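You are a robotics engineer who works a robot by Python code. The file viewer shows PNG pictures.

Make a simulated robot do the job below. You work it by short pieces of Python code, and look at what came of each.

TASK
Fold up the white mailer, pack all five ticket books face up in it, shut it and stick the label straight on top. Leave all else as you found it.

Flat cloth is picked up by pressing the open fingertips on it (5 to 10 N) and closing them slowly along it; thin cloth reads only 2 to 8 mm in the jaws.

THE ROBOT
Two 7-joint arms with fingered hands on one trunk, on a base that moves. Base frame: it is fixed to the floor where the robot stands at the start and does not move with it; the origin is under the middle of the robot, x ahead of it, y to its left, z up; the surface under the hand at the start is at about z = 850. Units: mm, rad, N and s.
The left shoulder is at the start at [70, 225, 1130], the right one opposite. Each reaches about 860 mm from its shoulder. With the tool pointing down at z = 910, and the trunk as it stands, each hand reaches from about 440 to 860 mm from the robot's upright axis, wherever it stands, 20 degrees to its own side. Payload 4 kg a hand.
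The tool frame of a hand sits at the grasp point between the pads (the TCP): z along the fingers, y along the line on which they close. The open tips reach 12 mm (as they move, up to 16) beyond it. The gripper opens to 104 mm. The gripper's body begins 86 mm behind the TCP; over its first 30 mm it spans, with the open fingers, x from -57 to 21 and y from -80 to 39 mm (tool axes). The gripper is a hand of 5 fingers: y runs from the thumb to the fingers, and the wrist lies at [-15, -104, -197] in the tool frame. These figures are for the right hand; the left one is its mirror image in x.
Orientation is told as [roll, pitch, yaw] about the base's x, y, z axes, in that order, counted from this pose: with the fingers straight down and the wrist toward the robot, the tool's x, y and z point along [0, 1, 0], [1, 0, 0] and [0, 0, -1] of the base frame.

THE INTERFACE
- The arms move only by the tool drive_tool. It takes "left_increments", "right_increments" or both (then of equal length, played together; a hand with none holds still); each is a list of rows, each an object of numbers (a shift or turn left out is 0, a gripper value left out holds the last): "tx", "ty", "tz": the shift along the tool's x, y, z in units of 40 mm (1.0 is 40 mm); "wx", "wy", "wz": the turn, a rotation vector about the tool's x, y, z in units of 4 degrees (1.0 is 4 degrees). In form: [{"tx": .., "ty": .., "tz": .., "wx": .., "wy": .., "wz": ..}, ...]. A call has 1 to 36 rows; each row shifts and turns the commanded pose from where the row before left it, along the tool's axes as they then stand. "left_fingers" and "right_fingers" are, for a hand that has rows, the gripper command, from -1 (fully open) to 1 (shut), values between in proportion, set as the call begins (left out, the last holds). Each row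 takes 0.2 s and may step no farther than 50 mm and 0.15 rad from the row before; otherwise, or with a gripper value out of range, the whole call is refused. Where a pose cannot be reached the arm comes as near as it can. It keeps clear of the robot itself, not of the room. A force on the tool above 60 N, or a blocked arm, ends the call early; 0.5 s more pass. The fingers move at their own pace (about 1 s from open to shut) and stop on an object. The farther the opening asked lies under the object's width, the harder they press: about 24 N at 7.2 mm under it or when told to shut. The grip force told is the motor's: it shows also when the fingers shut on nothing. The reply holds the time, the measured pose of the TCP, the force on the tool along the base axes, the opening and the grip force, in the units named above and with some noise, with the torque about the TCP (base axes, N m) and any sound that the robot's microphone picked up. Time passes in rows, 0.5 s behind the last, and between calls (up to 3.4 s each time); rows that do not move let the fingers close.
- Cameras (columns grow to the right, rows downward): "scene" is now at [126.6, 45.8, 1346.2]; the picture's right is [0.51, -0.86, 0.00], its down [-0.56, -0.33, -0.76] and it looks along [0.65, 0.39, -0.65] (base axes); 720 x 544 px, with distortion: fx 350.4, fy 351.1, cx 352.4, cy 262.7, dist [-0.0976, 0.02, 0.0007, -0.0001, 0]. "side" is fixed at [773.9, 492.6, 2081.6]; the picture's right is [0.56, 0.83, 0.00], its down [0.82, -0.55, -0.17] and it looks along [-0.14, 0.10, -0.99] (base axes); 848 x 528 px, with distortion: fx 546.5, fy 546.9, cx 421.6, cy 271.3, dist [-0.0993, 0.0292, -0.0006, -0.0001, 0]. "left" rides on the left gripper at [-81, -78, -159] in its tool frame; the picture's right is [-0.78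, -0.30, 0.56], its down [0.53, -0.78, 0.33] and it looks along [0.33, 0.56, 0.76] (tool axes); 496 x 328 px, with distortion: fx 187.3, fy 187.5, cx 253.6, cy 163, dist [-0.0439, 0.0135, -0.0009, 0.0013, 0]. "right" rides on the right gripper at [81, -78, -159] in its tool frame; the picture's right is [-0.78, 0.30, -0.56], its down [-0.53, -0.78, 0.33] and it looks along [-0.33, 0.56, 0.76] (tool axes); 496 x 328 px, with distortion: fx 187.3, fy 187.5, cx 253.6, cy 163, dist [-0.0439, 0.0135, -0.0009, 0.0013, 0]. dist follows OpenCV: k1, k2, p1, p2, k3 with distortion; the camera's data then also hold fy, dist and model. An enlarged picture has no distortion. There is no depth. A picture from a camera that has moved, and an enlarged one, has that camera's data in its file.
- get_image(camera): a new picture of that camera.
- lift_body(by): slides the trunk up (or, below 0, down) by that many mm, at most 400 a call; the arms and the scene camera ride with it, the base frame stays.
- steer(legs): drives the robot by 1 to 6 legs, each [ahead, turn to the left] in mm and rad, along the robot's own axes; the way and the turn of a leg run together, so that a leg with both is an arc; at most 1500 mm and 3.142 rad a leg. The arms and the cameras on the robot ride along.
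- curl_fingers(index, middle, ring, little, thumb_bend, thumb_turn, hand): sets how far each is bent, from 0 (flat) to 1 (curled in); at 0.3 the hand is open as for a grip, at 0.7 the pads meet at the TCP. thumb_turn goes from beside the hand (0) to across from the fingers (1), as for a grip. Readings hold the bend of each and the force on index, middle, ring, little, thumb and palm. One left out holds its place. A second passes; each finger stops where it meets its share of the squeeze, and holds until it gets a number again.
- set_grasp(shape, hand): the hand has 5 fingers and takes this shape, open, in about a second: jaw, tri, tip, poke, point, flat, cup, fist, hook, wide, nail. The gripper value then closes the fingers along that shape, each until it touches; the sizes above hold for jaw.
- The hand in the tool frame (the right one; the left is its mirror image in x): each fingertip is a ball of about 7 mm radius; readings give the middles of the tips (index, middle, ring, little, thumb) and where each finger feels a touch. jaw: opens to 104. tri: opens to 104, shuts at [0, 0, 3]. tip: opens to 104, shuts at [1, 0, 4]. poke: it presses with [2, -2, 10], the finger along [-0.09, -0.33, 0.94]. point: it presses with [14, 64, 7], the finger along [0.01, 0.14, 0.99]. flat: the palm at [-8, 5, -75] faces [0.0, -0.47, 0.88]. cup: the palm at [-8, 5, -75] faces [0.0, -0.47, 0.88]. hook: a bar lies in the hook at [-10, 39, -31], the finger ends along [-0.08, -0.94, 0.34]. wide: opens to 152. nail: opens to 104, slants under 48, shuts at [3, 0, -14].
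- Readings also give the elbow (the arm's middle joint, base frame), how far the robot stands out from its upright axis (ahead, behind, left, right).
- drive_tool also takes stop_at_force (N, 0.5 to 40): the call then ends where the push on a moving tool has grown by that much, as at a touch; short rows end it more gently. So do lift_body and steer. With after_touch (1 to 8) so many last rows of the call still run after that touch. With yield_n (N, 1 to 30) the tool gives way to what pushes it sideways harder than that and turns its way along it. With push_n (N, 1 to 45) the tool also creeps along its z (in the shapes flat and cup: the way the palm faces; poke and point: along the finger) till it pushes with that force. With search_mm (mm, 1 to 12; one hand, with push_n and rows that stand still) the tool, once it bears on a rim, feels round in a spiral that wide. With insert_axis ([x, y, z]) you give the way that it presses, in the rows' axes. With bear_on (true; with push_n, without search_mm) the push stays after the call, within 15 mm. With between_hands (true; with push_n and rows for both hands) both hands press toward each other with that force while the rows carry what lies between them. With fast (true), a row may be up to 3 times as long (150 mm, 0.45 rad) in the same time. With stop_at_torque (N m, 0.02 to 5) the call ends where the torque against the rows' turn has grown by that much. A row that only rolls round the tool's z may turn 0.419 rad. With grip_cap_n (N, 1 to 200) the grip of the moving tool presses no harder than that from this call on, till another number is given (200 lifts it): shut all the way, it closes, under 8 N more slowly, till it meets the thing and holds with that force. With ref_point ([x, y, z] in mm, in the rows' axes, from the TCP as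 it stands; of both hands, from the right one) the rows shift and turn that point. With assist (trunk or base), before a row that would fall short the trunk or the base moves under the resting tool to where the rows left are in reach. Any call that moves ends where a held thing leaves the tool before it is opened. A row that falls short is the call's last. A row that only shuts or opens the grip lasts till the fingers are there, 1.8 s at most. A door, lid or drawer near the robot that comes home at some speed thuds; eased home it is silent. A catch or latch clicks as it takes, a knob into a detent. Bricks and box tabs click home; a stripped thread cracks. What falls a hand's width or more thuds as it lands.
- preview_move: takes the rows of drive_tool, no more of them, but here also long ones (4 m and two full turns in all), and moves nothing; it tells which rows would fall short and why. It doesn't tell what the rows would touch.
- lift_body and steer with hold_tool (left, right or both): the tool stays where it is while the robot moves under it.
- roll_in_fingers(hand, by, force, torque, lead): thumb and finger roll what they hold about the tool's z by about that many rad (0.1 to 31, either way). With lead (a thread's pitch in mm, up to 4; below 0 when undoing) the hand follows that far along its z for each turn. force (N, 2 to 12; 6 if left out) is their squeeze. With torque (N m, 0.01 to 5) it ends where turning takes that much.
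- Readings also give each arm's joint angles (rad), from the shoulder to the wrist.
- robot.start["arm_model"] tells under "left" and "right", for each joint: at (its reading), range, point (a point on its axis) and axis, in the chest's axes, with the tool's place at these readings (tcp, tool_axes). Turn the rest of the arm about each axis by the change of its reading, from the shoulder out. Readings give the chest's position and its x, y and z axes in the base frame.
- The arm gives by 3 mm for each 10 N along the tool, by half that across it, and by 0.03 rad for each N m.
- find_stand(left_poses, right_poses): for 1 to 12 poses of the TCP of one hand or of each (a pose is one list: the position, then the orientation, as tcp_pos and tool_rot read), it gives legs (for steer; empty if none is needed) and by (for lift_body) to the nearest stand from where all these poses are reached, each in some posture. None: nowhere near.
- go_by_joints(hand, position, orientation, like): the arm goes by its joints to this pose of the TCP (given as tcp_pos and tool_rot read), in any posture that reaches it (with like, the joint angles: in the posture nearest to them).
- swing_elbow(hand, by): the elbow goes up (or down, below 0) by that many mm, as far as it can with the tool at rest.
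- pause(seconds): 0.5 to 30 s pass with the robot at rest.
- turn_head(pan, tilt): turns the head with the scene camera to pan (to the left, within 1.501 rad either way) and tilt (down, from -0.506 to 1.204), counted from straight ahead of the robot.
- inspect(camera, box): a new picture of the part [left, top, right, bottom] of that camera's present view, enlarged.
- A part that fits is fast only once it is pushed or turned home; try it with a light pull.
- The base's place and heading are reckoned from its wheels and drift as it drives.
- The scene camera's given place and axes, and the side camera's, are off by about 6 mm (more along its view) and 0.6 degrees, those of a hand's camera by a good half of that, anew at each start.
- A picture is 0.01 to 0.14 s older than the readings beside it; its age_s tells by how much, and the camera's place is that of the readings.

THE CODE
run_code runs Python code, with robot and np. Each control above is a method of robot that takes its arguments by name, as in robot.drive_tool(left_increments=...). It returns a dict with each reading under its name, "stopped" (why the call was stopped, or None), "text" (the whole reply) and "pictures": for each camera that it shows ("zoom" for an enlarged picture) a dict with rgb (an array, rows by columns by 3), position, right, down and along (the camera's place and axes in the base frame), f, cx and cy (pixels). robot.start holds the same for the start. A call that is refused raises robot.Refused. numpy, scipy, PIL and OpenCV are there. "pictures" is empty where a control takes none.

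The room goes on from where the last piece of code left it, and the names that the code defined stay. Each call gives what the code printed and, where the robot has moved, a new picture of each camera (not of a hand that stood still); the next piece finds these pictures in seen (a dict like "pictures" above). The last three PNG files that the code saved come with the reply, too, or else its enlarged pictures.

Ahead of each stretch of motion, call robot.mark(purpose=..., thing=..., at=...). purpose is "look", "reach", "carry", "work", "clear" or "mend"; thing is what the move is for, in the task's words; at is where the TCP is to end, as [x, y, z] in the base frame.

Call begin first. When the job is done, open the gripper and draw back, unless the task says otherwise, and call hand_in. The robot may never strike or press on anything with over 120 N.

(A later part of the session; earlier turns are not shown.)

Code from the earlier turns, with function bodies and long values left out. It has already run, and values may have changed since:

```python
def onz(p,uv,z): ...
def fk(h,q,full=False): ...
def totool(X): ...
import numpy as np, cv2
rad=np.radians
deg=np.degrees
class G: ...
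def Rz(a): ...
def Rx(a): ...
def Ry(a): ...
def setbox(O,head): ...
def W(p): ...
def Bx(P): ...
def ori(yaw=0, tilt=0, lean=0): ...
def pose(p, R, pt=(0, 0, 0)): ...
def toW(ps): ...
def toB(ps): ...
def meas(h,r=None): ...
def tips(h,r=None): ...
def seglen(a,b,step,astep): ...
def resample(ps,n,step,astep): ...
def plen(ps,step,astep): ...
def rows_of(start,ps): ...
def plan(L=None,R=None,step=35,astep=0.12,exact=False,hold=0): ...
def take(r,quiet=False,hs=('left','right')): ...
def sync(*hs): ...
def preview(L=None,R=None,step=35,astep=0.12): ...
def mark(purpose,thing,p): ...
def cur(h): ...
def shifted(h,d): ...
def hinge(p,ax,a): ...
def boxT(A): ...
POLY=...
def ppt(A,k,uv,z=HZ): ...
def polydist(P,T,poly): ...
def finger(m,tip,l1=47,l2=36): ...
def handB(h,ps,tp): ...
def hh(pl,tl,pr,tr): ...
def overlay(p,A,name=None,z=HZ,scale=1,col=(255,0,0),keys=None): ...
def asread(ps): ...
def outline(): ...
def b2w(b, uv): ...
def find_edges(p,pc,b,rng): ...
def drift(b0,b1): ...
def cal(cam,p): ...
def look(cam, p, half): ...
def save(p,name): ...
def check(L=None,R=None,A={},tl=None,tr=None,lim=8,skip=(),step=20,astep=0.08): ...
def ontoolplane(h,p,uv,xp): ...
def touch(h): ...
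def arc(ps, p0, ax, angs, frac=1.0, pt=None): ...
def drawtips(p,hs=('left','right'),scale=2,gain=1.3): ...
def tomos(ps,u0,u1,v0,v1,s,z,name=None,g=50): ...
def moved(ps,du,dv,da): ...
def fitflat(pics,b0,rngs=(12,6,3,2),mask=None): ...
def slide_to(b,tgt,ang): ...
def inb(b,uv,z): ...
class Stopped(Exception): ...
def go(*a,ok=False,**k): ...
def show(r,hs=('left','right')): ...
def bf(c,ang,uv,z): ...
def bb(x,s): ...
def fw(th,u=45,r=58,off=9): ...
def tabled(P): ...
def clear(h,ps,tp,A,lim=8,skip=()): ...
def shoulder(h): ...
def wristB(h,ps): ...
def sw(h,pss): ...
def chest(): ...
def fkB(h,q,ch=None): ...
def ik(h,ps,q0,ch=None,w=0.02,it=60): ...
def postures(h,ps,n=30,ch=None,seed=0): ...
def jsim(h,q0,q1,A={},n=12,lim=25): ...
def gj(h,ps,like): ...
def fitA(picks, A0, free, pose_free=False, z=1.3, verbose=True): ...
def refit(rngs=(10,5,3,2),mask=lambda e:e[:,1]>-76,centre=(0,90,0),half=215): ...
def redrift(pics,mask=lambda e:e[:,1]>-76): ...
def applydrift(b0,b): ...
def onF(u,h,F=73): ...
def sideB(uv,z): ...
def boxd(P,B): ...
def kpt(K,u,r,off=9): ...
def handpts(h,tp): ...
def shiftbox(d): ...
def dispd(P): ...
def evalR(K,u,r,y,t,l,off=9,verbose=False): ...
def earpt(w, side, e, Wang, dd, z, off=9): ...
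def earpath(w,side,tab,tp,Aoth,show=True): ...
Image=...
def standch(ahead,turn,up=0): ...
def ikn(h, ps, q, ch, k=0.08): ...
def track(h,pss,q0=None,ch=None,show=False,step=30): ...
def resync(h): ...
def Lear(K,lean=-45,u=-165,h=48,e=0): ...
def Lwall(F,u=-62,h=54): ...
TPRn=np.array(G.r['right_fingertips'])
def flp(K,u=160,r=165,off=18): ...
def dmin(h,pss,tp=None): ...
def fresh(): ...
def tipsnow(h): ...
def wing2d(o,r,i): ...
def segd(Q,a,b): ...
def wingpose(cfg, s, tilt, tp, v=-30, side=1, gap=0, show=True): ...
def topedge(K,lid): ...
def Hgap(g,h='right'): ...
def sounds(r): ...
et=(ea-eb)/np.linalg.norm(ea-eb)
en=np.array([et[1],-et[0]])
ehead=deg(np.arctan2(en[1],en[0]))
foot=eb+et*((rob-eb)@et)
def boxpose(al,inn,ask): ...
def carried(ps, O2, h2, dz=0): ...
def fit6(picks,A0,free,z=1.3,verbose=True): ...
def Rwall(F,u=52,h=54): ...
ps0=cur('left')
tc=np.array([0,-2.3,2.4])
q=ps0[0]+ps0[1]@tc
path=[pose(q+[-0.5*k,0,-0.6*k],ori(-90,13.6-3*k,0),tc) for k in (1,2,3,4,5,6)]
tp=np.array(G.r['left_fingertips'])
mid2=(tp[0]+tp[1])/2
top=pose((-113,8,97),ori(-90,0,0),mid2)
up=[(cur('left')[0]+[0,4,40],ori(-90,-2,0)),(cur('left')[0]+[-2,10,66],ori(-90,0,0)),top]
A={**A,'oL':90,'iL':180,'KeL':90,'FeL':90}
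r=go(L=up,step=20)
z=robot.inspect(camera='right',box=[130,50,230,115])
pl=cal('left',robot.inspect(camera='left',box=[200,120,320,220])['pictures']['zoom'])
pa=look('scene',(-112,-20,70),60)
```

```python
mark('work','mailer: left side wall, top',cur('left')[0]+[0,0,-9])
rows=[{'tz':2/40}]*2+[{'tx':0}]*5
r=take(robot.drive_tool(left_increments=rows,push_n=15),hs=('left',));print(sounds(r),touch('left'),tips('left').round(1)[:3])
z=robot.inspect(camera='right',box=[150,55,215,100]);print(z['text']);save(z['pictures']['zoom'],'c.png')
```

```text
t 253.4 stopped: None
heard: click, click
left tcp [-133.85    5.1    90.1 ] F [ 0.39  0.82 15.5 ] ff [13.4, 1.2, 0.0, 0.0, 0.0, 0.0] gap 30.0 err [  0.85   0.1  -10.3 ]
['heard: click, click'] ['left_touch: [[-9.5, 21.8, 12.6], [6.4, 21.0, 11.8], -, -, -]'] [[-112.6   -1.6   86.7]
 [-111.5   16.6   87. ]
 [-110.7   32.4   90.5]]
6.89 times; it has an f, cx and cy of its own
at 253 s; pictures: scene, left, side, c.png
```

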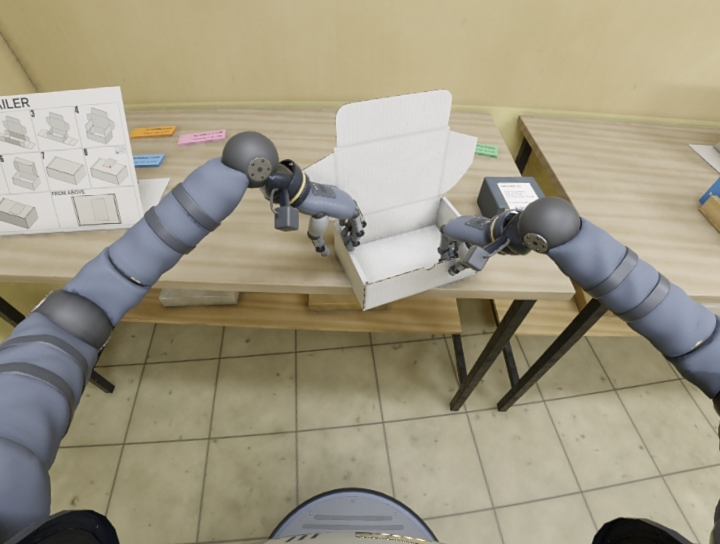

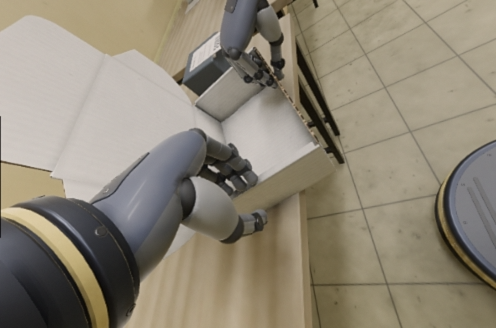

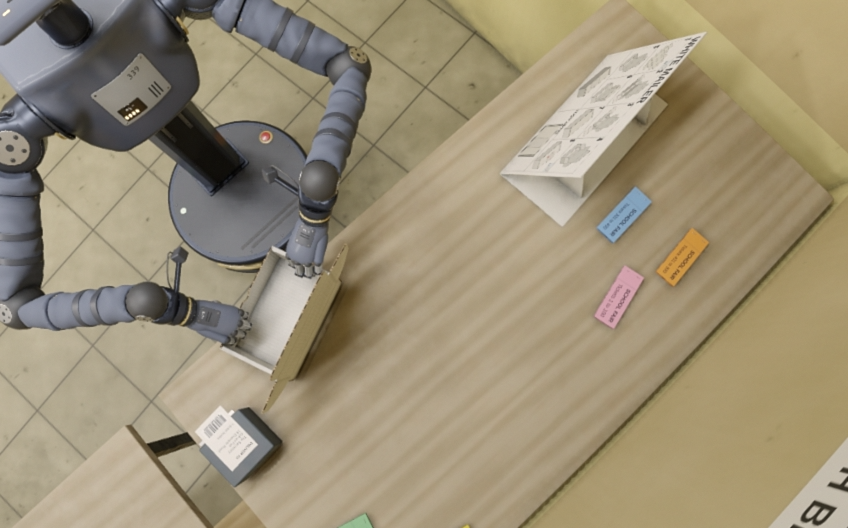

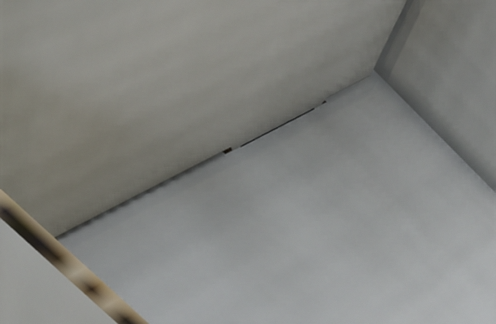

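```python
print(type(G.log),len(G.log),type(G.log[-1]))
def swivel(h,q):
    P,Rt,pts,axs=fk(h,np.array(q),True);S=pts[1];E=pts[3];Wr=pts[5];d=(Wr-S)/np.linalg.norm(Wr-S)
    dn=np.array([0,0,-1.]);dn-=d*(dn@d);dn/=np.linalg.norm(dn);o=np.cross(dn,d)*(1 if h=='right' else -1);e=E-S;e-=d*(e@d)
    return round(deg(np.arctan2(e@o,e@dn))),round(np.linalg.norm(Wr-S)),(Wr-S).round().tolist(),(E-S).round().tolist()
last={}
for r in G.log:
    if not isinstance(r,dict): print(r);break
    for h in('left','right'):
        q=r.get(h+'_joint angles')
        if q is None: continue
        if h not in last or np.abs(np.array(q)-last[h]).max()>0.35:
            last[h]=np.array(q);print(h[0],r['time'],np.round(q,1).tolist(),swivel(h,q))
```

```text
<class 'list'> 121 <class 'dict'>
l 8.0 [-0.0, 1.0, 0.7, 2.1, 1.1, -1.7, 0.2] (43, 341, [231.0, 248.0, 37.0], [8.0, 280.0, -176.0])
r 8.0 [1.6, 0.3, -1.3, 1.7, -2.2, 1.7, -1.9] (77, 452, [384.0, 221.0, 91.0], [323.0, -69.0, -1.0])
l 15.2 [0.9, 0.3, -0.7, 1.6, 0.9, -1.4, -0.1] (42, 470, [457.0, -97.0, -57.0], [253.0, 95.0, -191.0])
r 15.2 [1.7, 0.2, -2.2, 2.4, -2.8, 2.0, -0.8] (111, 257, [148.0, 171.0, -122.0], [328.0, -39.0, 19.0])
r 20.5 [1.7, 0.4, -2.1, 2.3, -2.4, 1.5, -1.0] (110, 295, [225.0, 169.0, -89.0], [313.0, -98.0, 42.0])
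r 47.2 [1.8, 0.5, -2.1, 1.7, -2.1, 1.0, -1.7] (114, 449, [432.0, 103.0, -66.0], [292.0, -146.0, 55.0])
r 55.5 [1.8, 0.7, -2.1, 2.4, -2.3, 1.4, -1.1] (108, 264, [239.0, 84.0, -75.0], [257.0, -204.0, 42.0])
l 58.1 [0.6, 0.7, -0.4, 1.8, 0.9, -1.2, 0.0] (47, 418, [406.0, 62.0, -78.0], [161.0, 204.0, -205.0])
r 58.1 [2.0, 1.3, -2.2, 2.2, -2.0, 1.0, -2.3] (101, 329, [311.0, -97.0, -43.0], [100.0, -314.0, 28.0])
l 63.1 [0.4, 0.9, -0.4, 2.2, 0.9, -1.3, 0.2] (55, 325, [311.0, 56.0, -78.0], [97.0, 247.0, -198.0])
r 63.1 [1.9, 1.8, -2.1, 2.5, -1.9, 1.2, -2.6] (91, 237, [196.0, -125.0, -44.0], [-39.0, -327.0, -24.0])
r 72.1 [0.3, 0.8, -1.4, 2.4, -0.6, -1.2, 1.3] (54, 281, [116.0, 79.0, -244.0], [75.0, -229.0, -227.0])
l 74.2 [0.7, 0.4, -0.7, 1.6, 0.9, -1.2, -0.2] (42, 482, [464.0, -46.0, -122.0], [219.0, 119.0, -217.0])
r 79.8 [0.6, 0.7, -1.2, 2.4, -0.1, -1.2, 1.1] (62, 284, [213.0, 94.0, -163.0], [153.0, -208.0, -206.0])
r 89.4 [0.8, 0.7, -1.2, 2.1, 0.3, -1.2, 1.0] (64, 347, [299.0, 100.0, -145.0], [195.0, -190.0, -187.0])
l 95.4 [0.8, 0.3, -0.7, 1.9, 0.4, -1.5, 0.5] (38, 404, [388.0, -107.0, -38.0], [232.0, 95.0, -215.0])
r 95.4 [1.2, 0.9, -1.0, 1.3, 1.7, -1.3, -0.8] (71, 529, [507.0, -149.0, -34.0], [213.0, -240.0, -77.0])
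r 99.8 [0.9, 1.5, -1.0, 1.8, 2.0, -1.0, -0.8] (93, 438, [332.0, -283.0, -34.0], [26.0, -330.0, -6.0])
l 101.9 [0.7, 0.2, -1.2, 2.1, -0.1, -1.7, 1.0] (42, 344, [221.0, -240.0, -108.0], [214.0, 36.0, -249.0])
l 107.8 [1.0, 0.2, -1.0, 2.2, 0.5, -1.9, 1.0] (48, 337, [272.0, -199.0, 17.0], [279.0, 48.0, -171.0])
r 107.8 [1.2, 0.9, -1.0, 0.8, 1.9, -1.5, -1.5] (72, 603, [509.0, -312.0, -86.0], [205.0, -247.0, -78.0])
l 111.7 [0.8, 0.4, -1.3, 2.3, 0.1, -1.6, 1.1] (53, 301, [218.0, -180.0, -104.0], [224.0, 109.0, -217.0])
l 115.6 [0.9, 0.2, -1.1, 1.8, 0.5, -1.4, 0.8] (53, 429, [357.0, -222.0, -87.0], [267.0, 57.0, -187.0])
l 127.5 [1.0, 0.5, -0.9, 1.3, 1.2, -1.1, -0.4] (56, 535, [524.0, -24.0, -108.0], [260.0, 134.0, -154.0])
l 128.9 [1.1, 0.3, -0.9, 1.0, 1.4, -1.2, -0.8] (53, 583, [572.0, -19.0, -108.0], [285.0, 98.0, -135.0])
r 133.6 [0.8, 1.1, -0.9, 1.7, 2.0, -1.0, -0.9] (80, 459, [408.0, -183.0, -104.0], [119.0, -294.0, -92.0])
r 136.9 [1.0, 1.1, -1.1, 2.1, 1.5, -1.1, -0.2] (80, 357, [347.0, -60.0, -58.0], [139.0, -289.0, -78.0])
r 140.5 [0.5, 1.6, -0.9, 1.8, 2.3, -0.7, -1.2] (105, 423, [300.0, -277.0, -111.0], [14.0, -330.0, 0.0])
r 144.7 [0.6, 1.5, -1.0, 2.2, 1.3, -0.4, -0.1] (100, 315, [253.0, -139.0, -125.0], [28.0, -328.0, -25.0])
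r 146.7 [0.7, 1.0, -1.0, 2.3, 0.5, -1.4, 1.1] (70, 289, [276.0, 13.0, -83.0], [144.0, -262.0, -141.0])
r 149.3 [0.7, 1.7, -1.4, 2.4, 0.8, -0.1, 0.2] (117, 260, [162.0, -142.0, -144.0], [-18.0, -329.0, 26.0])
l 151.3 [0.8, 0.6, -0.9, 2.1, 0.9, -1.3, 0.4] (56, 349, [340.0, -68.0, -44.0], [213.0, 184.0, -174.0])
r 154.7 [0.7, 1.1, -1.0, 2.1, 1.5, -0.6, -0.4] (79, 364, [331.0, -47.0, -145.0], [125.0, -279.0, -126.0])
r 156.7 [0.5, 1.1, -1.0, 2.3, 0.9, -0.4, -0.1] (80, 293, [240.0, -24.0, -167.0], [82.0, -289.0, -137.0])
r 163.7 [1.0, 0.5, -1.1, 1.8, 1.2, -1.0, -0.2] (65, 427, [401.0, 110.0, -98.0], [249.0, -156.0, -152.0])
r 166.1 [0.4, 0.7, -0.5, 1.5, 2.1, -0.4, -1.3] (54, 496, [418.0, -126.0, -236.0], [118.0, -206.0, -230.0])
r 172.8 [-0.3, 0.7, -0.1, 1.7, 2.4, -0.9, -1.9] (64, 457, [230.0, -165.0, -359.0], [-58.0, -206.0, -252.0])
r 177.8 [0.3, 1.1, -0.7, 2.2, 1.7, -0.4, -0.7] (78, 331, [279.0, -69.0, -165.0], [63.0, -291.0, -143.0])
r 179.9 [0.9, 0.6, -0.9, 2.0, 1.1, -1.1, 0.1] (57, 374, [361.0, 90.0, -38.0], [236.0, -166.0, -162.0])
l 186.7 [1.4, 0.1, -0.8, 1.0, 0.8, -1.1, 0.2] (47, 577, [557.0, -132.0, 73.0], [324.0, 29.0, -57.0])
l 188.9 [1.4, 0.4, -0.8, 1.6, 1.0, -1.6, 0.4] (50, 484, [454.0, -80.0, 145.0], [307.0, 110.0, -52.0])
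r 204.5 [1.2, 0.4, -1.0, 0.9, 1.6, -1.7, -1.6] (61, 599, [593.0, -48.0, -71.0], [292.0, -124.0, -92.0])
l 214.4 [0.6, 0.6, -0.4, 1.4, 1.6, -1.3, -0.8] (44, 512, [468.0, 146.0, -148.0], [167.0, 193.0, -209.0])
r 214.4 [0.8, 0.9, -0.8, 2.1, 0.9, -1.2, 0.5] (65, 353, [350.0, -23.0, -40.0], [164.0, -253.0, -135.0])
l 224.8 [0.7, 0.2, -0.8, 1.8, 0.2, -1.6, 0.7] (33, 423, [372.0, -178.0, -94.0], [216.0, 42.0, -247.0])
l 227.6 [0.2, 0.9, -0.5, 2.1, 1.5, -0.8, -0.8] (63, 342, [290.0, 62.0, -171.0], [51.0, 258.0, -200.0])
l 230.1 [0.8, 0.4, -0.8, 1.7, 1.2, -1.3, -0.4] (49, 446, [428.0, -95.0, -84.0], [238.0, 126.0, -191.0])
l 232.6 [-0.1, 0.6, -0.1, 1.5, 2.3, -1.2, -1.8] (54, 503, [280.0, 198.0, -368.0], [-15.0, 187.0, -272.0])
l 236.2 [0.2, 0.9, -0.4, 2.0, 1.8, -0.8, -0.9] (61, 373, [319.0, 99.0, -167.0], [53.0, 255.0, -204.0])
l 238.7 [0.9, 0.4, -0.9, 1.7, 1.2, -1.2, -0.2] (53, 443, [426.0, -107.0, -57.0], [254.0, 126.0, -170.0])
at 253 s; pictures: none, as the robot has not moved
```

```python
pb=look('side',(0,0,40),170);pc=look('scene',(0,0,80),200)
overlay(pb,A,'b.png');overlay(pc,A,'a.png')
def Tw(a,b,z=0): return np.r_[foot+a*et+b*en,850.+z]
def Tb(P): P=np.array(P,float);d=P[...,:2]-foot;return np.stack([d@et,d@en,P[...,2]-850],-1)
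ps_=look('side',Bx(Tw(600,400,40)),260);save(ps_,'c.png')
```

```text
at 253 s; pictures: b.png, a.png, c.png
```

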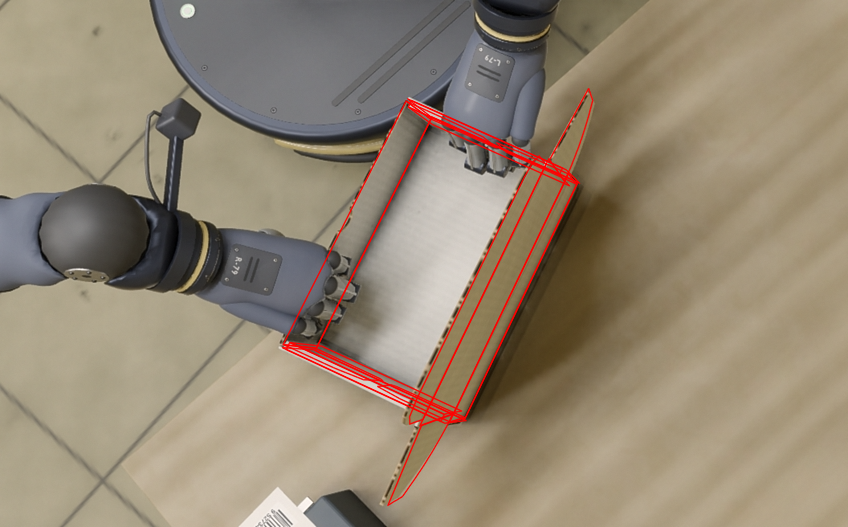

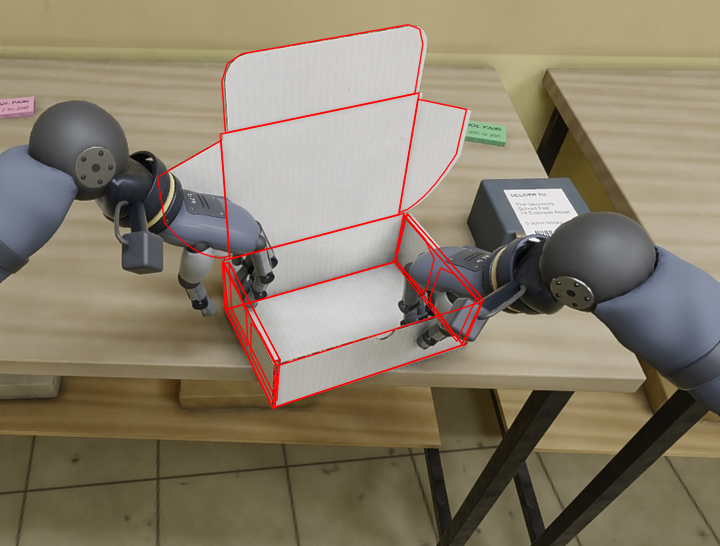

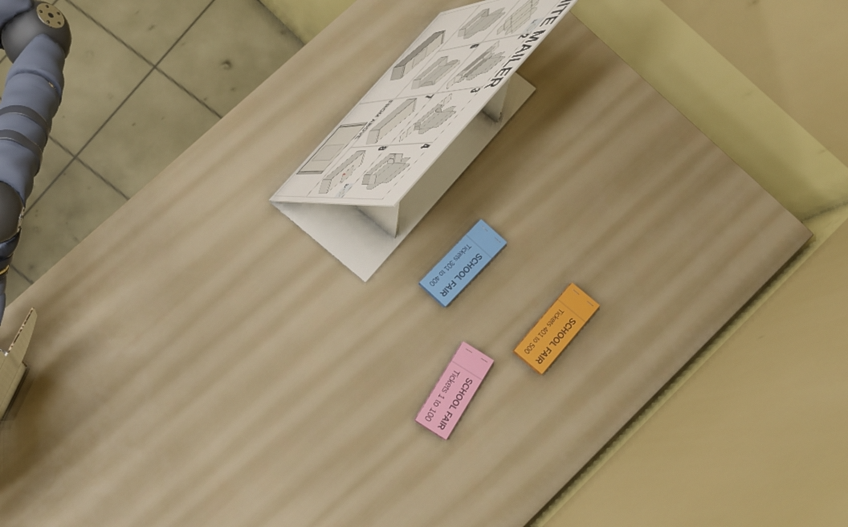

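```python
def bookfit(p,corners,z=860):
    Q=Tb(np.array([onz(p,np.array(c,float),z) for c in corners]));c=Q.mean(0);e=(Q[0]+Q[1]-Q[2]-Q[3])/2;w=(Q[0]+Q[3]-Q[1]-Q[2])/2
    return c[:2].round(1),round(deg(np.arctan2(-e[1],e[0])),1),np.linalg.norm(e).round(1),np.linalg.norm(w).round(1)
BK={'blue':bookfit(ps_,[(481,219),(507,242),(445,306),(419,282)]),'pink':bookfit(ps_,[(464,341),(494,361),(446,438),(416,420)]),'orange':bookfit(ps_,[(572,283),(601,306),(542,374),(515,351)])}
print(BK)
print('foot',[Tb(onz(ps_,np.array(c,float),853)).round() for c in [(271,201),(366,281),(536,90)]],'top',Tb(onz(ps_,np.array((398,205.)),1117)).round(),'strut',Tb(onz(ps_,np.array((396,236.)),853)).round())
print('table far corner',Tb(onz(ps_,np.array((812,233.)),850)).round(),'near right corner',Tb(onz(pb,np.array((122,465.)),850)).round(),Tb(onz(pc,np.array((645,382.)),850)).round())
print('disp',Tb(G.disp).round().tolist(),'box',Tb(G.O).round(),G.head-ehead)
x,y,hd=G.r['robot x, y, heading'];print('robot',Tb([x,y,850]).round(),deg(hd)-ehead)
z=look('side',Bx([x,y,1000]),330);save(z,'a.png')
```

```text
{'blue': (array([644.2, 415.9]), np.float64(2.2), np.float64(139.9), np.float64(51.8)), 'pink': (array([496. , 541.9]), np.float64(13.5), np.float64(138.5), np.float64(50.7)), 'orange': (array([674., 581.]), np.float64(4.8), np.float64(139.4), np.float64(52.0))}
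foot [array([501., 150.,   3.]), array([519., 338.,   3.]), array([933., 300.,   3.])] top [516. 300. 267.] strut [602. 319.   3.]
table far corner [1073.  744.    0.] near right corner [-421.    2.    0.] [-419.   -5.    0.]
disp [[-276.0, 129.0, 0.0], [-406.0, 133.0, 0.0], [-387.0, 273.0, 0.0], [-264.0, 266.0, 0.0]] box [-84.  64.   0.] 23.301138534640202
robot [  -0. -529.    0.] 1.1681326580735263
at 253 s; pictures: a.png
```

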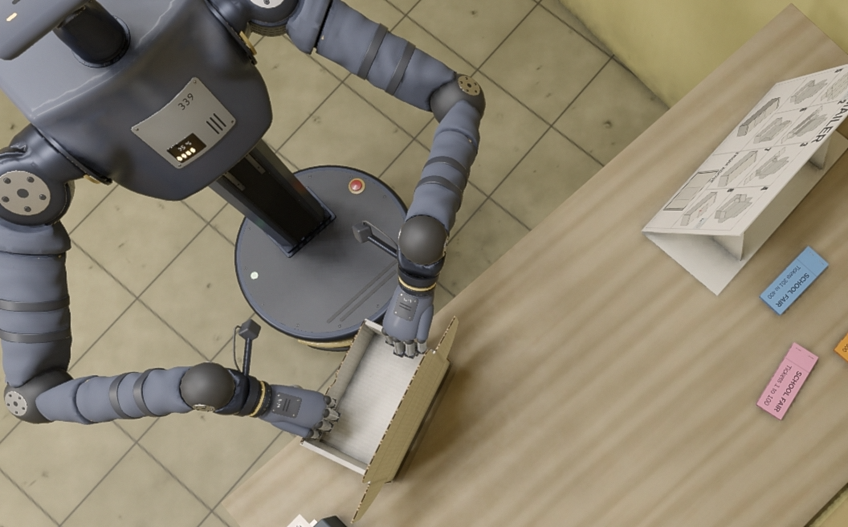

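```python
c0,Ax=chest()
def rf(P): return ((np.array(P)-np.r_[c0[:2],0])@Ax.T).round()
for px in [(238,160),(200,195),(268,125)]:
    print(px,[rf(onz(z,np.array(px,float),zz)).tolist() for zz in (800,900,950,1000,1050,1100,1150)])
print('col',[rf(onz(z,np.array(px,float),zz)).tolist() for px in [(291,256),(334,219)] for zz in (200,250,300)])
print('plate',[rf(onz(z,np.array(px,float),zz)).tolist() for px in [(166,174),(236,118),(133,130),(197,77)] for zz in (1100,1200)])
sc=cal('scene',robot.get_image(camera='scene')['pictures']['scene']);print(rf(sc['position']))
for px in [(352,490),(352,532)]: print(px,[rf(onz(sc,np.array(px,float),zz)).tolist() for zz in (200,250,1100,1150,1200,1250)])
z2=robot.inspect(camera='side',box=[0,0,260,200])['pictures']['zoom'];save(z2,'a.png')
```

```text
(238, 160) [[-5.0, 14.0, 800.0], [65.0, 17.0, 900.0], [100.0, 18.0, 950.0], [135.0, 20.0, 1000.0], [169.0, 21.0, 1050.0], [204.0, 23.0, 1100.0], [239.0, 24.0, 1149.0]]
(200, 195) [[0.0, -91.0, 800.0], [70.0, -80.0, 900.0], [104.0, -74.0, 950.0], [139.0, -69.0, 1000.0], [174.0, -63.0, 1050.0], [208.0, -58.0, 1100.0], [243.0, -52.0, 1149.0]]
(268, 125) [[-22.0, 109.0, 800.0], [49.0, 104.0, 900.0], [85.0, 102.0, 950.0], [120.0, 100.0, 1000.0], [156.0, 97.0, 1050.0], [191.0, 95.0, 1100.0], [227.0, 93.0, 1150.0]]
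col [[-79.0, -83.0, 200.0], [-53.0, -80.0, 250.0], [-27.0, -76.0, 300.0], [-78.0, 84.0, 200.0], [-52.0, 83.0, 250.0], [-27.0, 82.0, 300.0]]
plate [[144.0, -74.0, 1100.0], [220.0, -61.0, 1199.0], [146.0, 66.0, 1100.0], [222.0, 64.0, 1200.0], [48.0, -66.0, 1100.0], [134.0, -54.0, 1200.0], [47.0, 66.0, 1100.0], [133.0, 64.0, 1200.0]]
[ 128.    3. 1388.]
(352, 490) [[269.0, 6.0, 199.0], [263.0, 6.0, 249.0], [162.0, 4.0, 1100.0], [156.0, 3.0, 1150.0], [150.0, 3.0, 1200.0], [144.0, 3.0, 1250.0]]
(352, 532) [[163.0, 5.0, 200.0], [161.0, 5.0, 250.0], [136.0, 3.0, 1100.0], [135.0, 3.0, 1150.0], [133.0, 3.0, 1200.0], [132.0, 3.0, 1250.0]]
at 253 s; pictures: a.png
```

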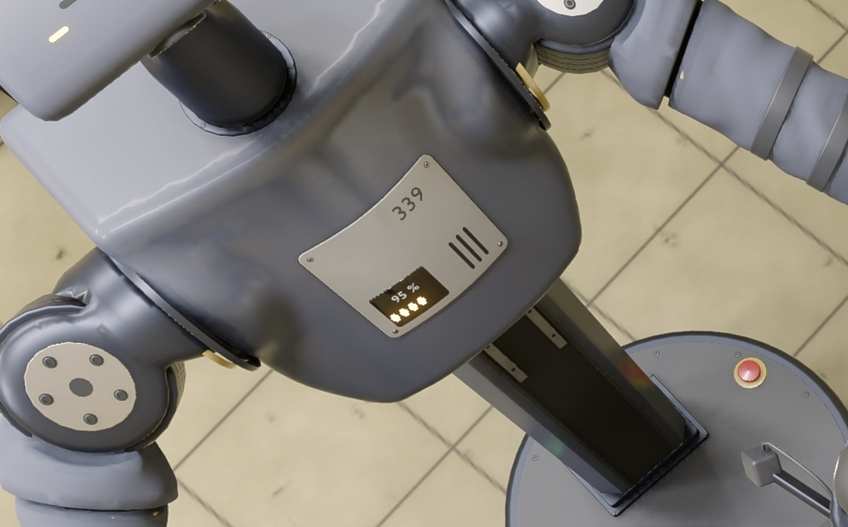

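```python
from scipy.spatial import cKDTree
BK['green']=(Tb([981,137,860])[:2].round(),0.);BK['yellow']=(Tb([1118,313,860])[:2].round(),0.)
def quadpts(a,b,c,d,s=8):
    a,b,c,d=map(lambda x:np.array(x,float),(a,b,c,d));n=int(max(np.linalg.norm(b-a),np.linalg.norm(c-d))/s)+2;m=int(max(np.linalg.norm(d-a),np.linalg.norm(c-b))/s)+2
    t=np.linspace(0,1,n)[:,None,None];w=np.linspace(0,1,m)[None,:,None];return ((a+(b-a)*t)*(1-w)+(d+(c-d)*t)*w).reshape(-1,3)
# table frame: u=-a (to the right), v=b
U=lambda a,b,z:(-a,b,z)
CARD=np.r_[quadpts(U(501,150,0),U(915,110,0),U(930,260,267),U(516,300,267)),quadpts(U(501,150,3),U(915,110,3),U(933,300,3),U(519,338,3)),quadpts(U(602,319,0),U(586,145,0),U(598,270,230),U(599,275,230))]
dq_=Tb(G.disp)*[-1,1,0];DSP=np.r_[quadpts(*(dq_+[0,0,78])),*[quadpts(dq_[i],dq_[(i+1)%4],dq_[(i+1)%4]+[0,0,78],dq_[i]+[0,0,78]) for i in range(4)]]
def boxcloud(A,s=8):
    out=[]
    for k in POLY:
        P=np.array(POLY[k]);lo,hi=P.min(0),P.max(0);g=np.array([(x,y) for x in np.linspace(lo[0],hi[0],int((hi[0]-lo[0])/s)+2) for y in np.linspace(lo[1],hi[1],int((hi[1]-lo[1])/s)+2)])
        ins=np.array([cv2.pointPolygonTest(P.astype(np.float32),(float(x),float(y)),True)>-1 for x,y in g]);T=boxT(A)[k];q=np.c_[g[ins],np.full(ins.sum(),1.3)];out.append(q@T[:3,:3].T+T[:3,3])
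    return np.concatenate(out)
BOXC=boxcloud(A);TC,TD,TBX=cKDTree(CARD),cKDTree(DSP),cKDTree(BOXC);print(BOXC.min(0),BOXC.max(0))
TIP=np.array([[1,39,4],[-9.5,-8,-53],[-25.5,-10,-57],[-37.5,-10,-60],[0,-39,3.]])
def shT(h,st):
    a,b,hd,z=st;f=np.array([-np.sin(rad(hd)),np.cos(rad(hd)),0]);l=np.array([-f[1],f[0],0]);return np.array([-a,b,z])+70*f+(225 if h=='left' else -225)*l
def armpts(h,S,Wr,sv):
    d=Wr-S;L=np.linalg.norm(d);d=d/L;L=min(L,650);x=(331**2-321**2+L*L)/(2*L);rr=np.sqrt(max(331**2-x*x,0))
    dn=np.array([0,0,-1.]);dn-=d*(dn@d);dn/=np.linalg.norm(dn);o=np.cross(dn,d)*(1 if h=='right' else -1);E=S+x*d+rr*(np.cos(rad(sv))*dn+np.sin(rad(sv))*o)
    t=np.linspace(0,1,9)[:,None];return np.r_[S+(E-S)*t,E+(Wr-E)*t],np.r_[np.full(9,60.),np.linspace(56,46,9)],E
def armclear(h,st,ps,tp,bx=None,svs=(40,60,85),hand=True):
    S=shT(h,st);Wr=wristB(h,ps);Ps=[];rs=[]
    for sv in svs: P,r,_=armpts(h,S,Wr,sv);Ps.append(P);rs.append(r)
    Pa,ra=np.concatenate(Ps),np.concatenate(rs);tab=np.hypot(np.maximum(-Pa[:,1],0),np.maximum(Pa[:,2],0))-ra
    if hand: P,r,_=handB(h,ps,tp);Ph,rh=np.r_[Pa,P],np.r_[ra,r]
    else: Ph,rh=Pa,ra
    out={'L':np.linalg.norm(Wr-S),'card':(TC.query(Ph)[0]-rh).min(),'disp':(TD.query(Ph)[0]-rh).min(),'table':tab.min()}
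    if bx is not None: out['box']=(TBX.query((Ph-[-bx[0],bx[1],0])@Rz(bx[2]))[0]-rh).min()
    return {k:round(float(v)) for k,v in out.items()}
def bookpose(n,lean,off=0,z=10,dyaw=0):
    c,yw=BK[n][:2];return (np.array([-c[0],c[1],z])+Rz(yw)@[off,0,0],ori(yw+dyaw,0,lean))
print(wristB('right',bookpose('blue',35,30)))
for st in [(330,-140,35,325),(330,-130,35,400),(380,-130,30,400),(400,-130,20,400),(300,-125,45,400)]:
    print(st)
    for n,le,of in [('blue',35,0),('blue',35,25),('blue',45,25),('orange',30,0),('orange',40,15),('pink',0,0),('pink',20,0)]:
        print('  ',n,le,of,armclear('right',st,bookpose(n,le,of),TIP,(-20,330,0)))
    print('   place',armclear('right',st,pose((20,330,20),ori(0,0,0)),TIP,(-20,330,0),hand=False))
```

```text
[-177.7   -79.62    1.  ] [177.7   99.86 300.11]
[-485.04  317.94  162.77]
(330, -140, 35, 325)
   blue 35 0 {'L': 456, 'card': 16, 'disp': 405, 'table': 15, 'box': 19}
   blue 35 25 {'L': 439, 'card': 20, 'disp': 381, 'table': 10, 'box': 8}
   blue 45 25 {'L': 432, 'card': 41, 'disp': 353, 'table': 0, 'box': 0}
   orange 30 0 {'L': 594, 'card': 113, 'disp': 467, 'table': 88, 'box': 75}
   orange 40 15 {'L': 578, 'card': 142, 'disp': 442, 'table': 66, 'box': 38}
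   pink 0 0 {'L': 496, 'card': 117, 'disp': 377, 'table': 47, 'box': 10}
   pink 20 0 {'L': 481, 'card': 147, 'disp': 323, 'table': 34, 'box': -14}
   place {'L': 304, 'card': 351, 'disp': 208, 'table': 19, 'box': 86}
(330, -130, 35, 400)
   blue 35 0 {'L': 482, 'card': 16, 'disp': 410, 'table': 72, 'box': 45}
   blue 35 25 {'L': 466, 'card': 20, 'disp': 387, 'table': 68, 'box': 33}
   blue 45 25 {'L': 464, 'card': 41, 'disp': 363, 'table': 60, 'box': 13}
   orange 30 0 {'L': 610, 'card': 98, 'disp': 497, 'table': 127, 'box': 103}
   orange 40 15 {'L': 597, 'card': 131, 'disp': 468, 'table': 105, 'box': 69}
   pink 0 0 {'L': 511, 'card': 117, 'disp': 387, 'table': 98, 'box': 35}
   pink 20 0 {'L': 500, 'card': 147, 'disp': 335, 'table': 87, 'box': 18}
   place {'L': 333, 'card': 371, 'disp': 224, 'table': 81, 'box': 94}
(380, -130, 30, 400)
   blue 35 0 {'L': 467, 'card': 16, 'disp': 412, 'table': 68, 'box': 53}
   blue 35 25 {'L': 452, 'card': 20, 'disp': 387, 'table': 64, 'box': 41}
   blue 45 25 {'L': 452, 'card': 41, 'disp': 364, 'table': 58, 'box': 27}
   orange 30 0 {'L': 600, 'card': 95, 'disp': 508, 'table': 127, 'box': 108}
   orange 40 15 {'L': 589, 'card': 124, 'disp': 475, 'table': 105, 'box': 77}
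   pink 0 0 {'L': 504, 'card': 117, 'disp': 392, 'table': 95, 'box': 50}
   pink 20 0 {'L': 497, 'card': 147, 'disp': 345, 'table': 86, 'box': 28}
   place {'L': 363, 'card': 353, 'disp': 224, 'table': 80, 'box': 94}
(400, -130, 20, 400)
   blue 35 0 {'L': 490, 'card': 16, 'disp': 415, 'table': 74, 'box': 73}
   blue 35 25 {'L': 476, 'card': 20, 'disp': 391, 'table': 70, 'box': 55}
   blue 45 25 {'L': 475, 'card': 41, 'disp': 370, 'table': 63, 'box': 45}
   orange 30 0 {'L': 627, 'card': 75, 'disp': 528, 'table': 127, 'box': 149}
   orange 40 15 {'L': 616, 'card': 108, 'disp': 498, 'table': 105, 'box': 114}
   pink 0 0 {'L': 532, 'card': 116, 'disp': 404, 'table': 107, 'box': 70}
   pink 20 0 {'L': 526, 'card': 147, 'disp': 359, 'table': 97, 'box': 44}
   place {'L': 374, 'card': 377, 'disp': 224, 'table': 84, 'box': 95}
(300, -125, 45, 400)
   blue 35 0 {'L': 465, 'card': 16, 'disp': 406, 'table': 67, 'box': 33}
   blue 35 25 {'L': 448, 'card': 20, 'disp': 382, 'table': 64, 'box': 19}
   blue 45 25 {'L': 446, 'card': 41, 'disp': 359, 'table': 58, 'box': 4}
   orange 30 0 {'L': 588, 'card': 113, 'disp': 485, 'table': 125, 'box': 72}
   orange 40 15 {'L': 575, 'card': 141, 'disp': 454, 'table': 105, 'box': 44}
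   pink 0 0 {'L': 488, 'card': 117, 'disp': 381, 'table': 89, 'box': 15}
   pink 20 0 {'L': 476, 'card': 147, 'disp': 327, 'table': 79, 'box': -6}
   place {'L': 323, 'card': 353, 'disp': 224, 'table': 78, 'box': 94}
at 253 s; pictures: none, as the robot has not moved
```

```python
for bx in [(-20,330,0),(0,320,0)]:
  for st in [(8,-125,1,325),(8,-125,15,360),(8,-125,25,400),(60,-125,25,400),(100,-130,30,400)]:
    print(bx,st)
    for n,le,of in [('green',0,0),('green',15,0),('yellow',0,0),('yellow',15,0),('yellow',25,0)]:
        print('  ',n,le,of,armclear('right',st,bookpose(n,le,of),TIP,bx))
    print('   place',armclear('right',st,pose((-bx[0]-20,bx[1],20),ori(0,0,0)),TIP,bx,hand=False))
for bx,st in [((-20,330,0),(0,-260,0,400)),((-20,330,0),(-30,-240,0,400)),((0,320,0),(0,-260,0,400))]:
    for h,s in(('left',-1),('right',1)):
        tp=TPRn*[s,1,1];ps=pose((-bx[0]+s*170,bx[1]+92,185),ori(0,0,s*75),tp[0]);print(bx,st,h,wristB(h,ps).round(),armclear(h,st,ps,tp),'tuck',armclear(h,st,pose((-bx[0],bx[1]+88,245),ori(0,0,0)),Hgap(30,h)))
```

```text
(-20, 330, 0) (8, -125, 1, 325)
   green 0 0 {'L': 475, 'card': 733, 'disp': -24, 'table': 38, 'box': 8}
   green 15 0 {'L': 492, 'card': 738, 'disp': -20, 'table': 41, 'box': 54}
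   yellow 0 0 {'L': 620, 'card': 634, 'disp': 51, 'table': 129, 'box': -29}
   yellow 15 0 {'L': 621, 'card': 675, 'disp': 47, 'table': 125, 'box': 2}
   yellow 25 0 {'L': 625, 'card': 704, 'disp': 45, 'table': 123, 'box': 24}
   place {'L': 359, 'card': 482, 'disp': -51, 'table': 9, 'box': 41}
(-20, 330, 0) (8, -125, 15, 360)
   green 0 0 {'L': 444, 'card': 707, 'disp': -11, 'table': 49, 'box': 8}
   green 15 0 {'L': 466, 'card': 707, 'disp': -9, 'table': 52, 'box': 54}
   yellow 0 0 {'L': 576, 'card': 634, 'disp': 31, 'table': 109, 'box': -22}
   yellow 15 0 {'L': 580, 'card': 675, 'disp': 29, 'table': 107, 'box': 9}
   yellow 25 0 {'L': 586, 'card': 704, 'disp': 27, 'table': 105, 'box': 30}
   place {'L': 320, 'card': 482, 'disp': -48, 'table': 29, 'box': 46}
(-20, 330, 0) (8, -125, 25, 400)
   green 0 0 {'L': 440, 'card': 683, 'disp': 12, 'table': 75, 'box': 8}
   green 15 0 {'L': 466, 'card': 683, 'disp': 14, 'table': 78, 'box': 54}
   yellow 0 0 {'L': 557, 'card': 634, 'disp': 42, 'table': 120, 'box': -24}
   yellow 15 0 {'L': 564, 'card': 675, 'disp': 41, 'table': 119, 'box': 6}
   yellow 25 0 {'L': 573, 'card': 683, 'disp': 41, 'table': 119, 'box': 27}
   place {'L': 306, 'card': 482, 'disp': -12, 'table': 66, 'box': 64}
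(-20, 330, 0) (60, -125, 25, 400)
   green 0 0 {'L': 462, 'card': 636, 'disp': 17, 'table': 80, 'box': 8}
   green 15 0 {'L': 491, 'card': 636, 'disp': 20, 'table': 86, 'box': 54}
   yellow 0 0 {'L': 560, 'card': 634, 'disp': 45, 'table': 121, 'box': -32}
   yellow 15 0 {'L': 571, 'card': 636, 'disp': 46, 'table': 124, 'box': -7}
   yellow 25 0 {'L': 583, 'card': 636, 'disp': 47, 'table': 125, 'box': 13}
   place {'L': 284, 'card': 482, 'disp': 2, 'table': 69, 'box': 80}
(-20, 330, 0) (100, -130, 30, 400)
   green 0 0 {'L': 482, 'card': 583, 'disp': 22, 'table': 87, 'box': 8}
   green 15 0 {'L': 516, 'card': 583, 'disp': 25, 'table': 95, 'box': 54}
   yellow 0 0 {'L': 560, 'card': 583, 'disp': 56, 'table': 121, 'box': -34}
   yellow 15 0 {'L': 576, 'card': 583, 'disp': 56, 'table': 126, 'box': -20}
   yellow 25 0 {'L': 590, 'card': 583, 'disp': 59, 'table': 131, 'box': -1}
   place {'L': 263, 'card': 482, 'disp': 52, 'table': 76, 'box': 91}
(0, 320, 0) (8, -125, 1, 325)
   green 0 0 {'L': 475, 'card': 733, 'disp': -24, 'table': 38, 'box': 28}
   green 15 0 {'L': 492, 'card': 738, 'disp': -20, 'table': 41, 'box': 74}
   yellow 0 0 {'L': 620, 'card': 634, 'disp': 51, 'table': 129, 'box': -11}
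   yellow 15 0 {'L': 621, 'card': 675, 'disp': 47, 'table': 125, 'box': 24}
   yellow 25 0 {'L': 625, 'card': 704, 'disp': 45, 'table': 123, 'box': 46}
   place {'L': 363, 'card': 463, 'disp': -59, 'table': 10, 'box': 36}
(0, 320, 0) (8, -125, 15, 360)
   green 0 0 {'L': 444, 'card': 707, 'disp': -11, 'table': 49, 'box': 28}
   green 15 0 {'L': 466, 'card': 707, 'disp': -9, 'table': 52, 'box': 74}
   yellow 0 0 {'L': 576, 'card': 634, 'disp': 31, 'table': 109, 'box': -1}
   yellow 15 0 {'L': 580, 'card': 675, 'disp': 29, 'table': 107, 'box': 31}
   yellow 25 0 {'L': 586, 'card': 704, 'disp': 27, 'table': 105, 'box': 52}
   place {'L': 324, 'card': 463, 'disp': -48, 'table': 30, 'box': 40}
(0, 320, 0) (8, -125, 25, 400)
   green 0 0 {'L': 440, 'card': 683, 'disp': 12, 'table': 75, 'box': 28}
   green 15 0 {'L': 466, 'card': 683, 'disp': 14, 'table': 78, 'box': 74}
   yellow 0 0 {'L': 557, 'card': 634, 'disp': 42, 'table': 120, 'box': -3}
   yellow 15 0 {'L': 564, 'card': 675, 'disp': 41, 'table': 119, 'box': 28}
   yellow 25 0 {'L': 573, 'card': 683, 'disp': 41, 'table': 119, 'box': 49}
   place {'L': 310, 'card': 463, 'disp': -13, 'table': 65, 'box': 58}
(0, 320, 0) (60, -125, 25, 400)
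   green 0 0 {'L': 462, 'card': 636, 'disp': 17, 'table': 80, 'box': 28}
   green 15 0 {'L': 491, 'card': 636, 'disp': 20, 'table': 86, 'box': 74}
   yellow 0 0 {'L': 560, 'card': 634, 'disp': 45, 'table': 121, 'box': -17}
   yellow 15 0 {'L': 571, 'card': 636, 'disp': 46, 'table': 124, 'box': 15}
   yellow 25 0 {'L': 583, 'card': 636, 'disp': 47, 'table': 125, 'box': 33}
   place {'L': 285, 'card': 463, 'disp': -7, 'table': 69, 'box': 71}
(0, 320, 0) (100, -130, 30, 400)
   green 0 0 {'L': 482, 'card': 583, 'disp': 22, 'table': 87, 'box': 28}
   green 15 0 {'L': 516, 'card': 583, 'disp': 25, 'table': 95, 'box': 74}
   yellow 0 0 {'L': 560, 'card': 583, 'disp': 56, 'table': 121, 'box': -30}
   yellow 15 0 {'L': 576, 'card': 583, 'disp': 56, 'table': 126, 'box': -2}
   yellow 25 0 {'L': 590, 'card': 583, 'disp': 59, 'table': 131, 'box': 15}
   place {'L': 260, 'card': 463, 'disp': 36, 'table': 77, 'box': 87}
(-20, 330, 0) (0, -260, 0, 400) left [-347.  255.  208.] {'L': 500, 'card': 104, 'disp': 448, 'table': 104} tuck {'L': 556, 'card': 268, 'disp': 314, 'table': 231}
(-20, 330, 0) (0, -260, 0, 400) right [387. 255. 208.] {'L': 511, 'card': 713, 'disp': 60, 'table': 109} tuck {'L': 540, 'card': 454, 'disp': 149, 'table': 222}
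(-20, 330, 0) (-30, -240, 0, 400) left [-347.  255.  208.] {'L': 490, 'card': 108, 'disp': 448, 'table': 101} tuck {'L': 525, 'card': 254, 'disp': 314, 'table': 214}
(-20, 330, 0) (-30, -240, 0, 400) right [387. 255. 208.] {'L': 485, 'card': 713, 'disp': 54, 'table': 98} tuck {'L': 533, 'card': 454, 'disp': 142, 'table': 218}
(0, 320, 0) (0, -260, 0, 400) left [-367.  245.  208.] {'L': 496, 'card': 92, 'disp': 464, 'table': 107} tuck {'L': 538, 'card': 249, 'disp': 325, 'table': 221}
(0, 320, 0) (0, -260, 0, 400) right [367. 245. 208.] {'L': 496, 'card': 691, 'disp': 59, 'table': 107} tuck {'L': 538, 'card': 434, 'disp': 150, 'table': 221}
at 253 s; pictures: none, as the robot has not moved
```

```python
def Tp(a,b,z,yaw=0,tilt=0,lean=0,pt=(0,0,0)):
    # a pose given in table terms, told in the box frame
    return pose(Bx(Tw(a,b,z)),ori(yaw+ehead-G.head,tilt,lean),pt)
resync('left');resync('right')
Lpark=[shifted('left',(-4,-4,32)),Tp(110,-40,150,-45),Tp(205,-110,190,-12)]
al0,in0,as0=Tb(G.O)[0],Tb(G.O)[1],G.head-ehead;ps0=cur('right');print(al0,in0,as0,ps0[0],ps0[1].round(2))
tgt=(-5,310,-4)
Rc=[shifted('right',(0,0,10))]+[carried(ps0,*boxpose(al0+(tgt[0]-al0)*t,in0+(tgt[1]-in0)*t,as0+(tgt[2]-as0)*t),dz=10) for t in np.linspace(0,1,6)[1:]]
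print(dmin('right',Rc),sw('right',Rc),sw('left',Lpark));check(L=Lpark,A=A,lim=14);preview(L=Lpark);preview(R=Rc)
for t in np.linspace(0,1,6):
    q=BOXC@Rz(as0+(tgt[2]-as0)*t).T+[-(al0+(tgt[0]-al0)*t),in0+(tgt[1]-in0)*t,0];print(round(TD.query(q)[0].min()),end=' ')
```

```text
left aim - reading [-1.5 -1.  -7.8]
right aim - reading [ 1.2 -1.6 -8.3]
-83.89071971103276 63.91304974596896 23.301138534640202 [ 51.92 -81.6   43.06] [[-0.99 -0.16 -0.01]
 [-0.16  0.98  0.06]
 [-0.    0.06 -1.  ]]
103 [385, 419, 458, 499, 544, 592] [450, 364, 265]
14 hands (130.0, 'index1', 'palm', 0) [(('left', 'indexT', 'rL'), (10.7, 0)), (('left', 'indexT', 'iL'), (10.8, 0)), (('left', 'middleT', 'rL'), (10.9, 0)), (('left', 'middleT', 'iL'), (11.0, 0)), (('left', 'indexT', 'oL'), (11.1, 0)), (('left', 'middleT', 'oL'), (11.7, 0))]
9 rows: every row is in reach
left fingertips at the last pose, as now bent (base frame): [[325.0, 549.0, 1041.0], [327.0, 566.0, 1041.0], [329.0, 583.0, 1045.0], [332.0, 597.0, 1057.0], [281.0, 558.0, 1042.0]]
8 rows: every row is in reach
right fingertips at the last pose, as now bent (base frame): [[675.0, 362.0, 896.0], [677.0, 345.0, 896.0], [679.0, 329.0, 901.0], [682.0, 314.0, 913.0], [664.0, 353.0, 897.0]]
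81 81 84 101 123 141
at 253 s; pictures: scene, side
```

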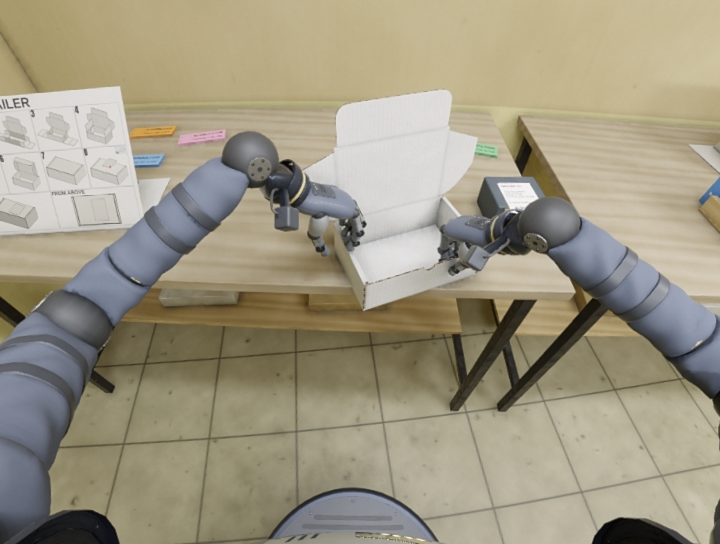

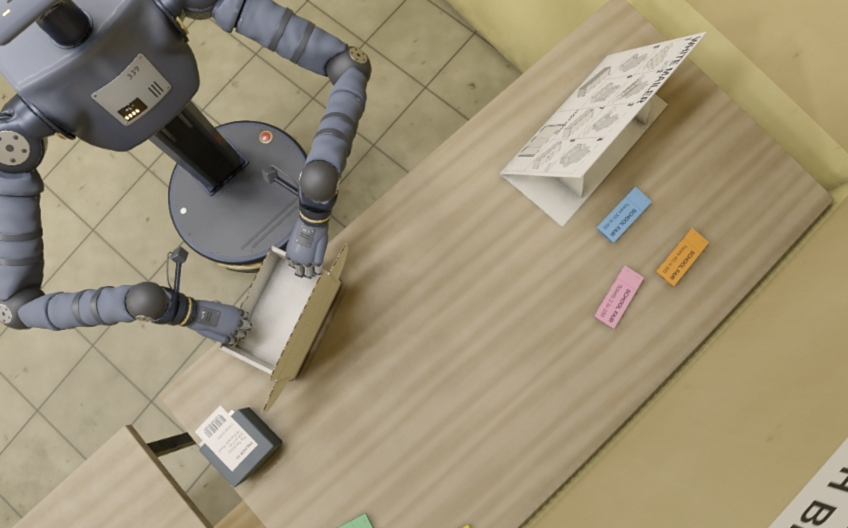

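```python
mark('clear','mailer: left side wall',Lpark[0][0])
r=go(L=Lpark[:1],step=20)
mark('carry','mailer',Rc[-1][0])
r=go(L=Lpark[1:],R=Rc,step=24,astep=0.09);print(sounds(r))
O2,h2=boxpose(-5,310,0);setbox(O2,h2)
pb=look('side',(0,0,40),170);pc=look('scene',(0,0,100),210)
overlay(pb,A,'b.png');overlay(pc,A,'a.png')
```

```text
t 254.3 stopped: None
left tcp [-139.02    1.13  114.4 ] F [0.04 0.45 0.  ] ff [0.0, 0.0, 0.1, 0.0, 0.1, 0.1] gap 30.3 err [0.29 1.04 0.05]
t 257.0 stopped: None
left tcp [-332.59  -43.41  193.3 ] F [-0.06  0.86  0.3 ] ff [0.0, 0.1, 0.0, 0.1, 0.0, 0.0] gap 30.5 err [1.53 2.04 3.3 ]
right tcp [ 30.72 160.72  52.7 ] F [-1.34 -1.4   3.9 ] ff [14.7, 3.8, 1.8, 0.9, 22.8, 0.0] gap 0.3 err [-2.88 -0.17 -0.36]
[]
at 257 s; pictures: scene, right, left, side, b.png, a.png
```

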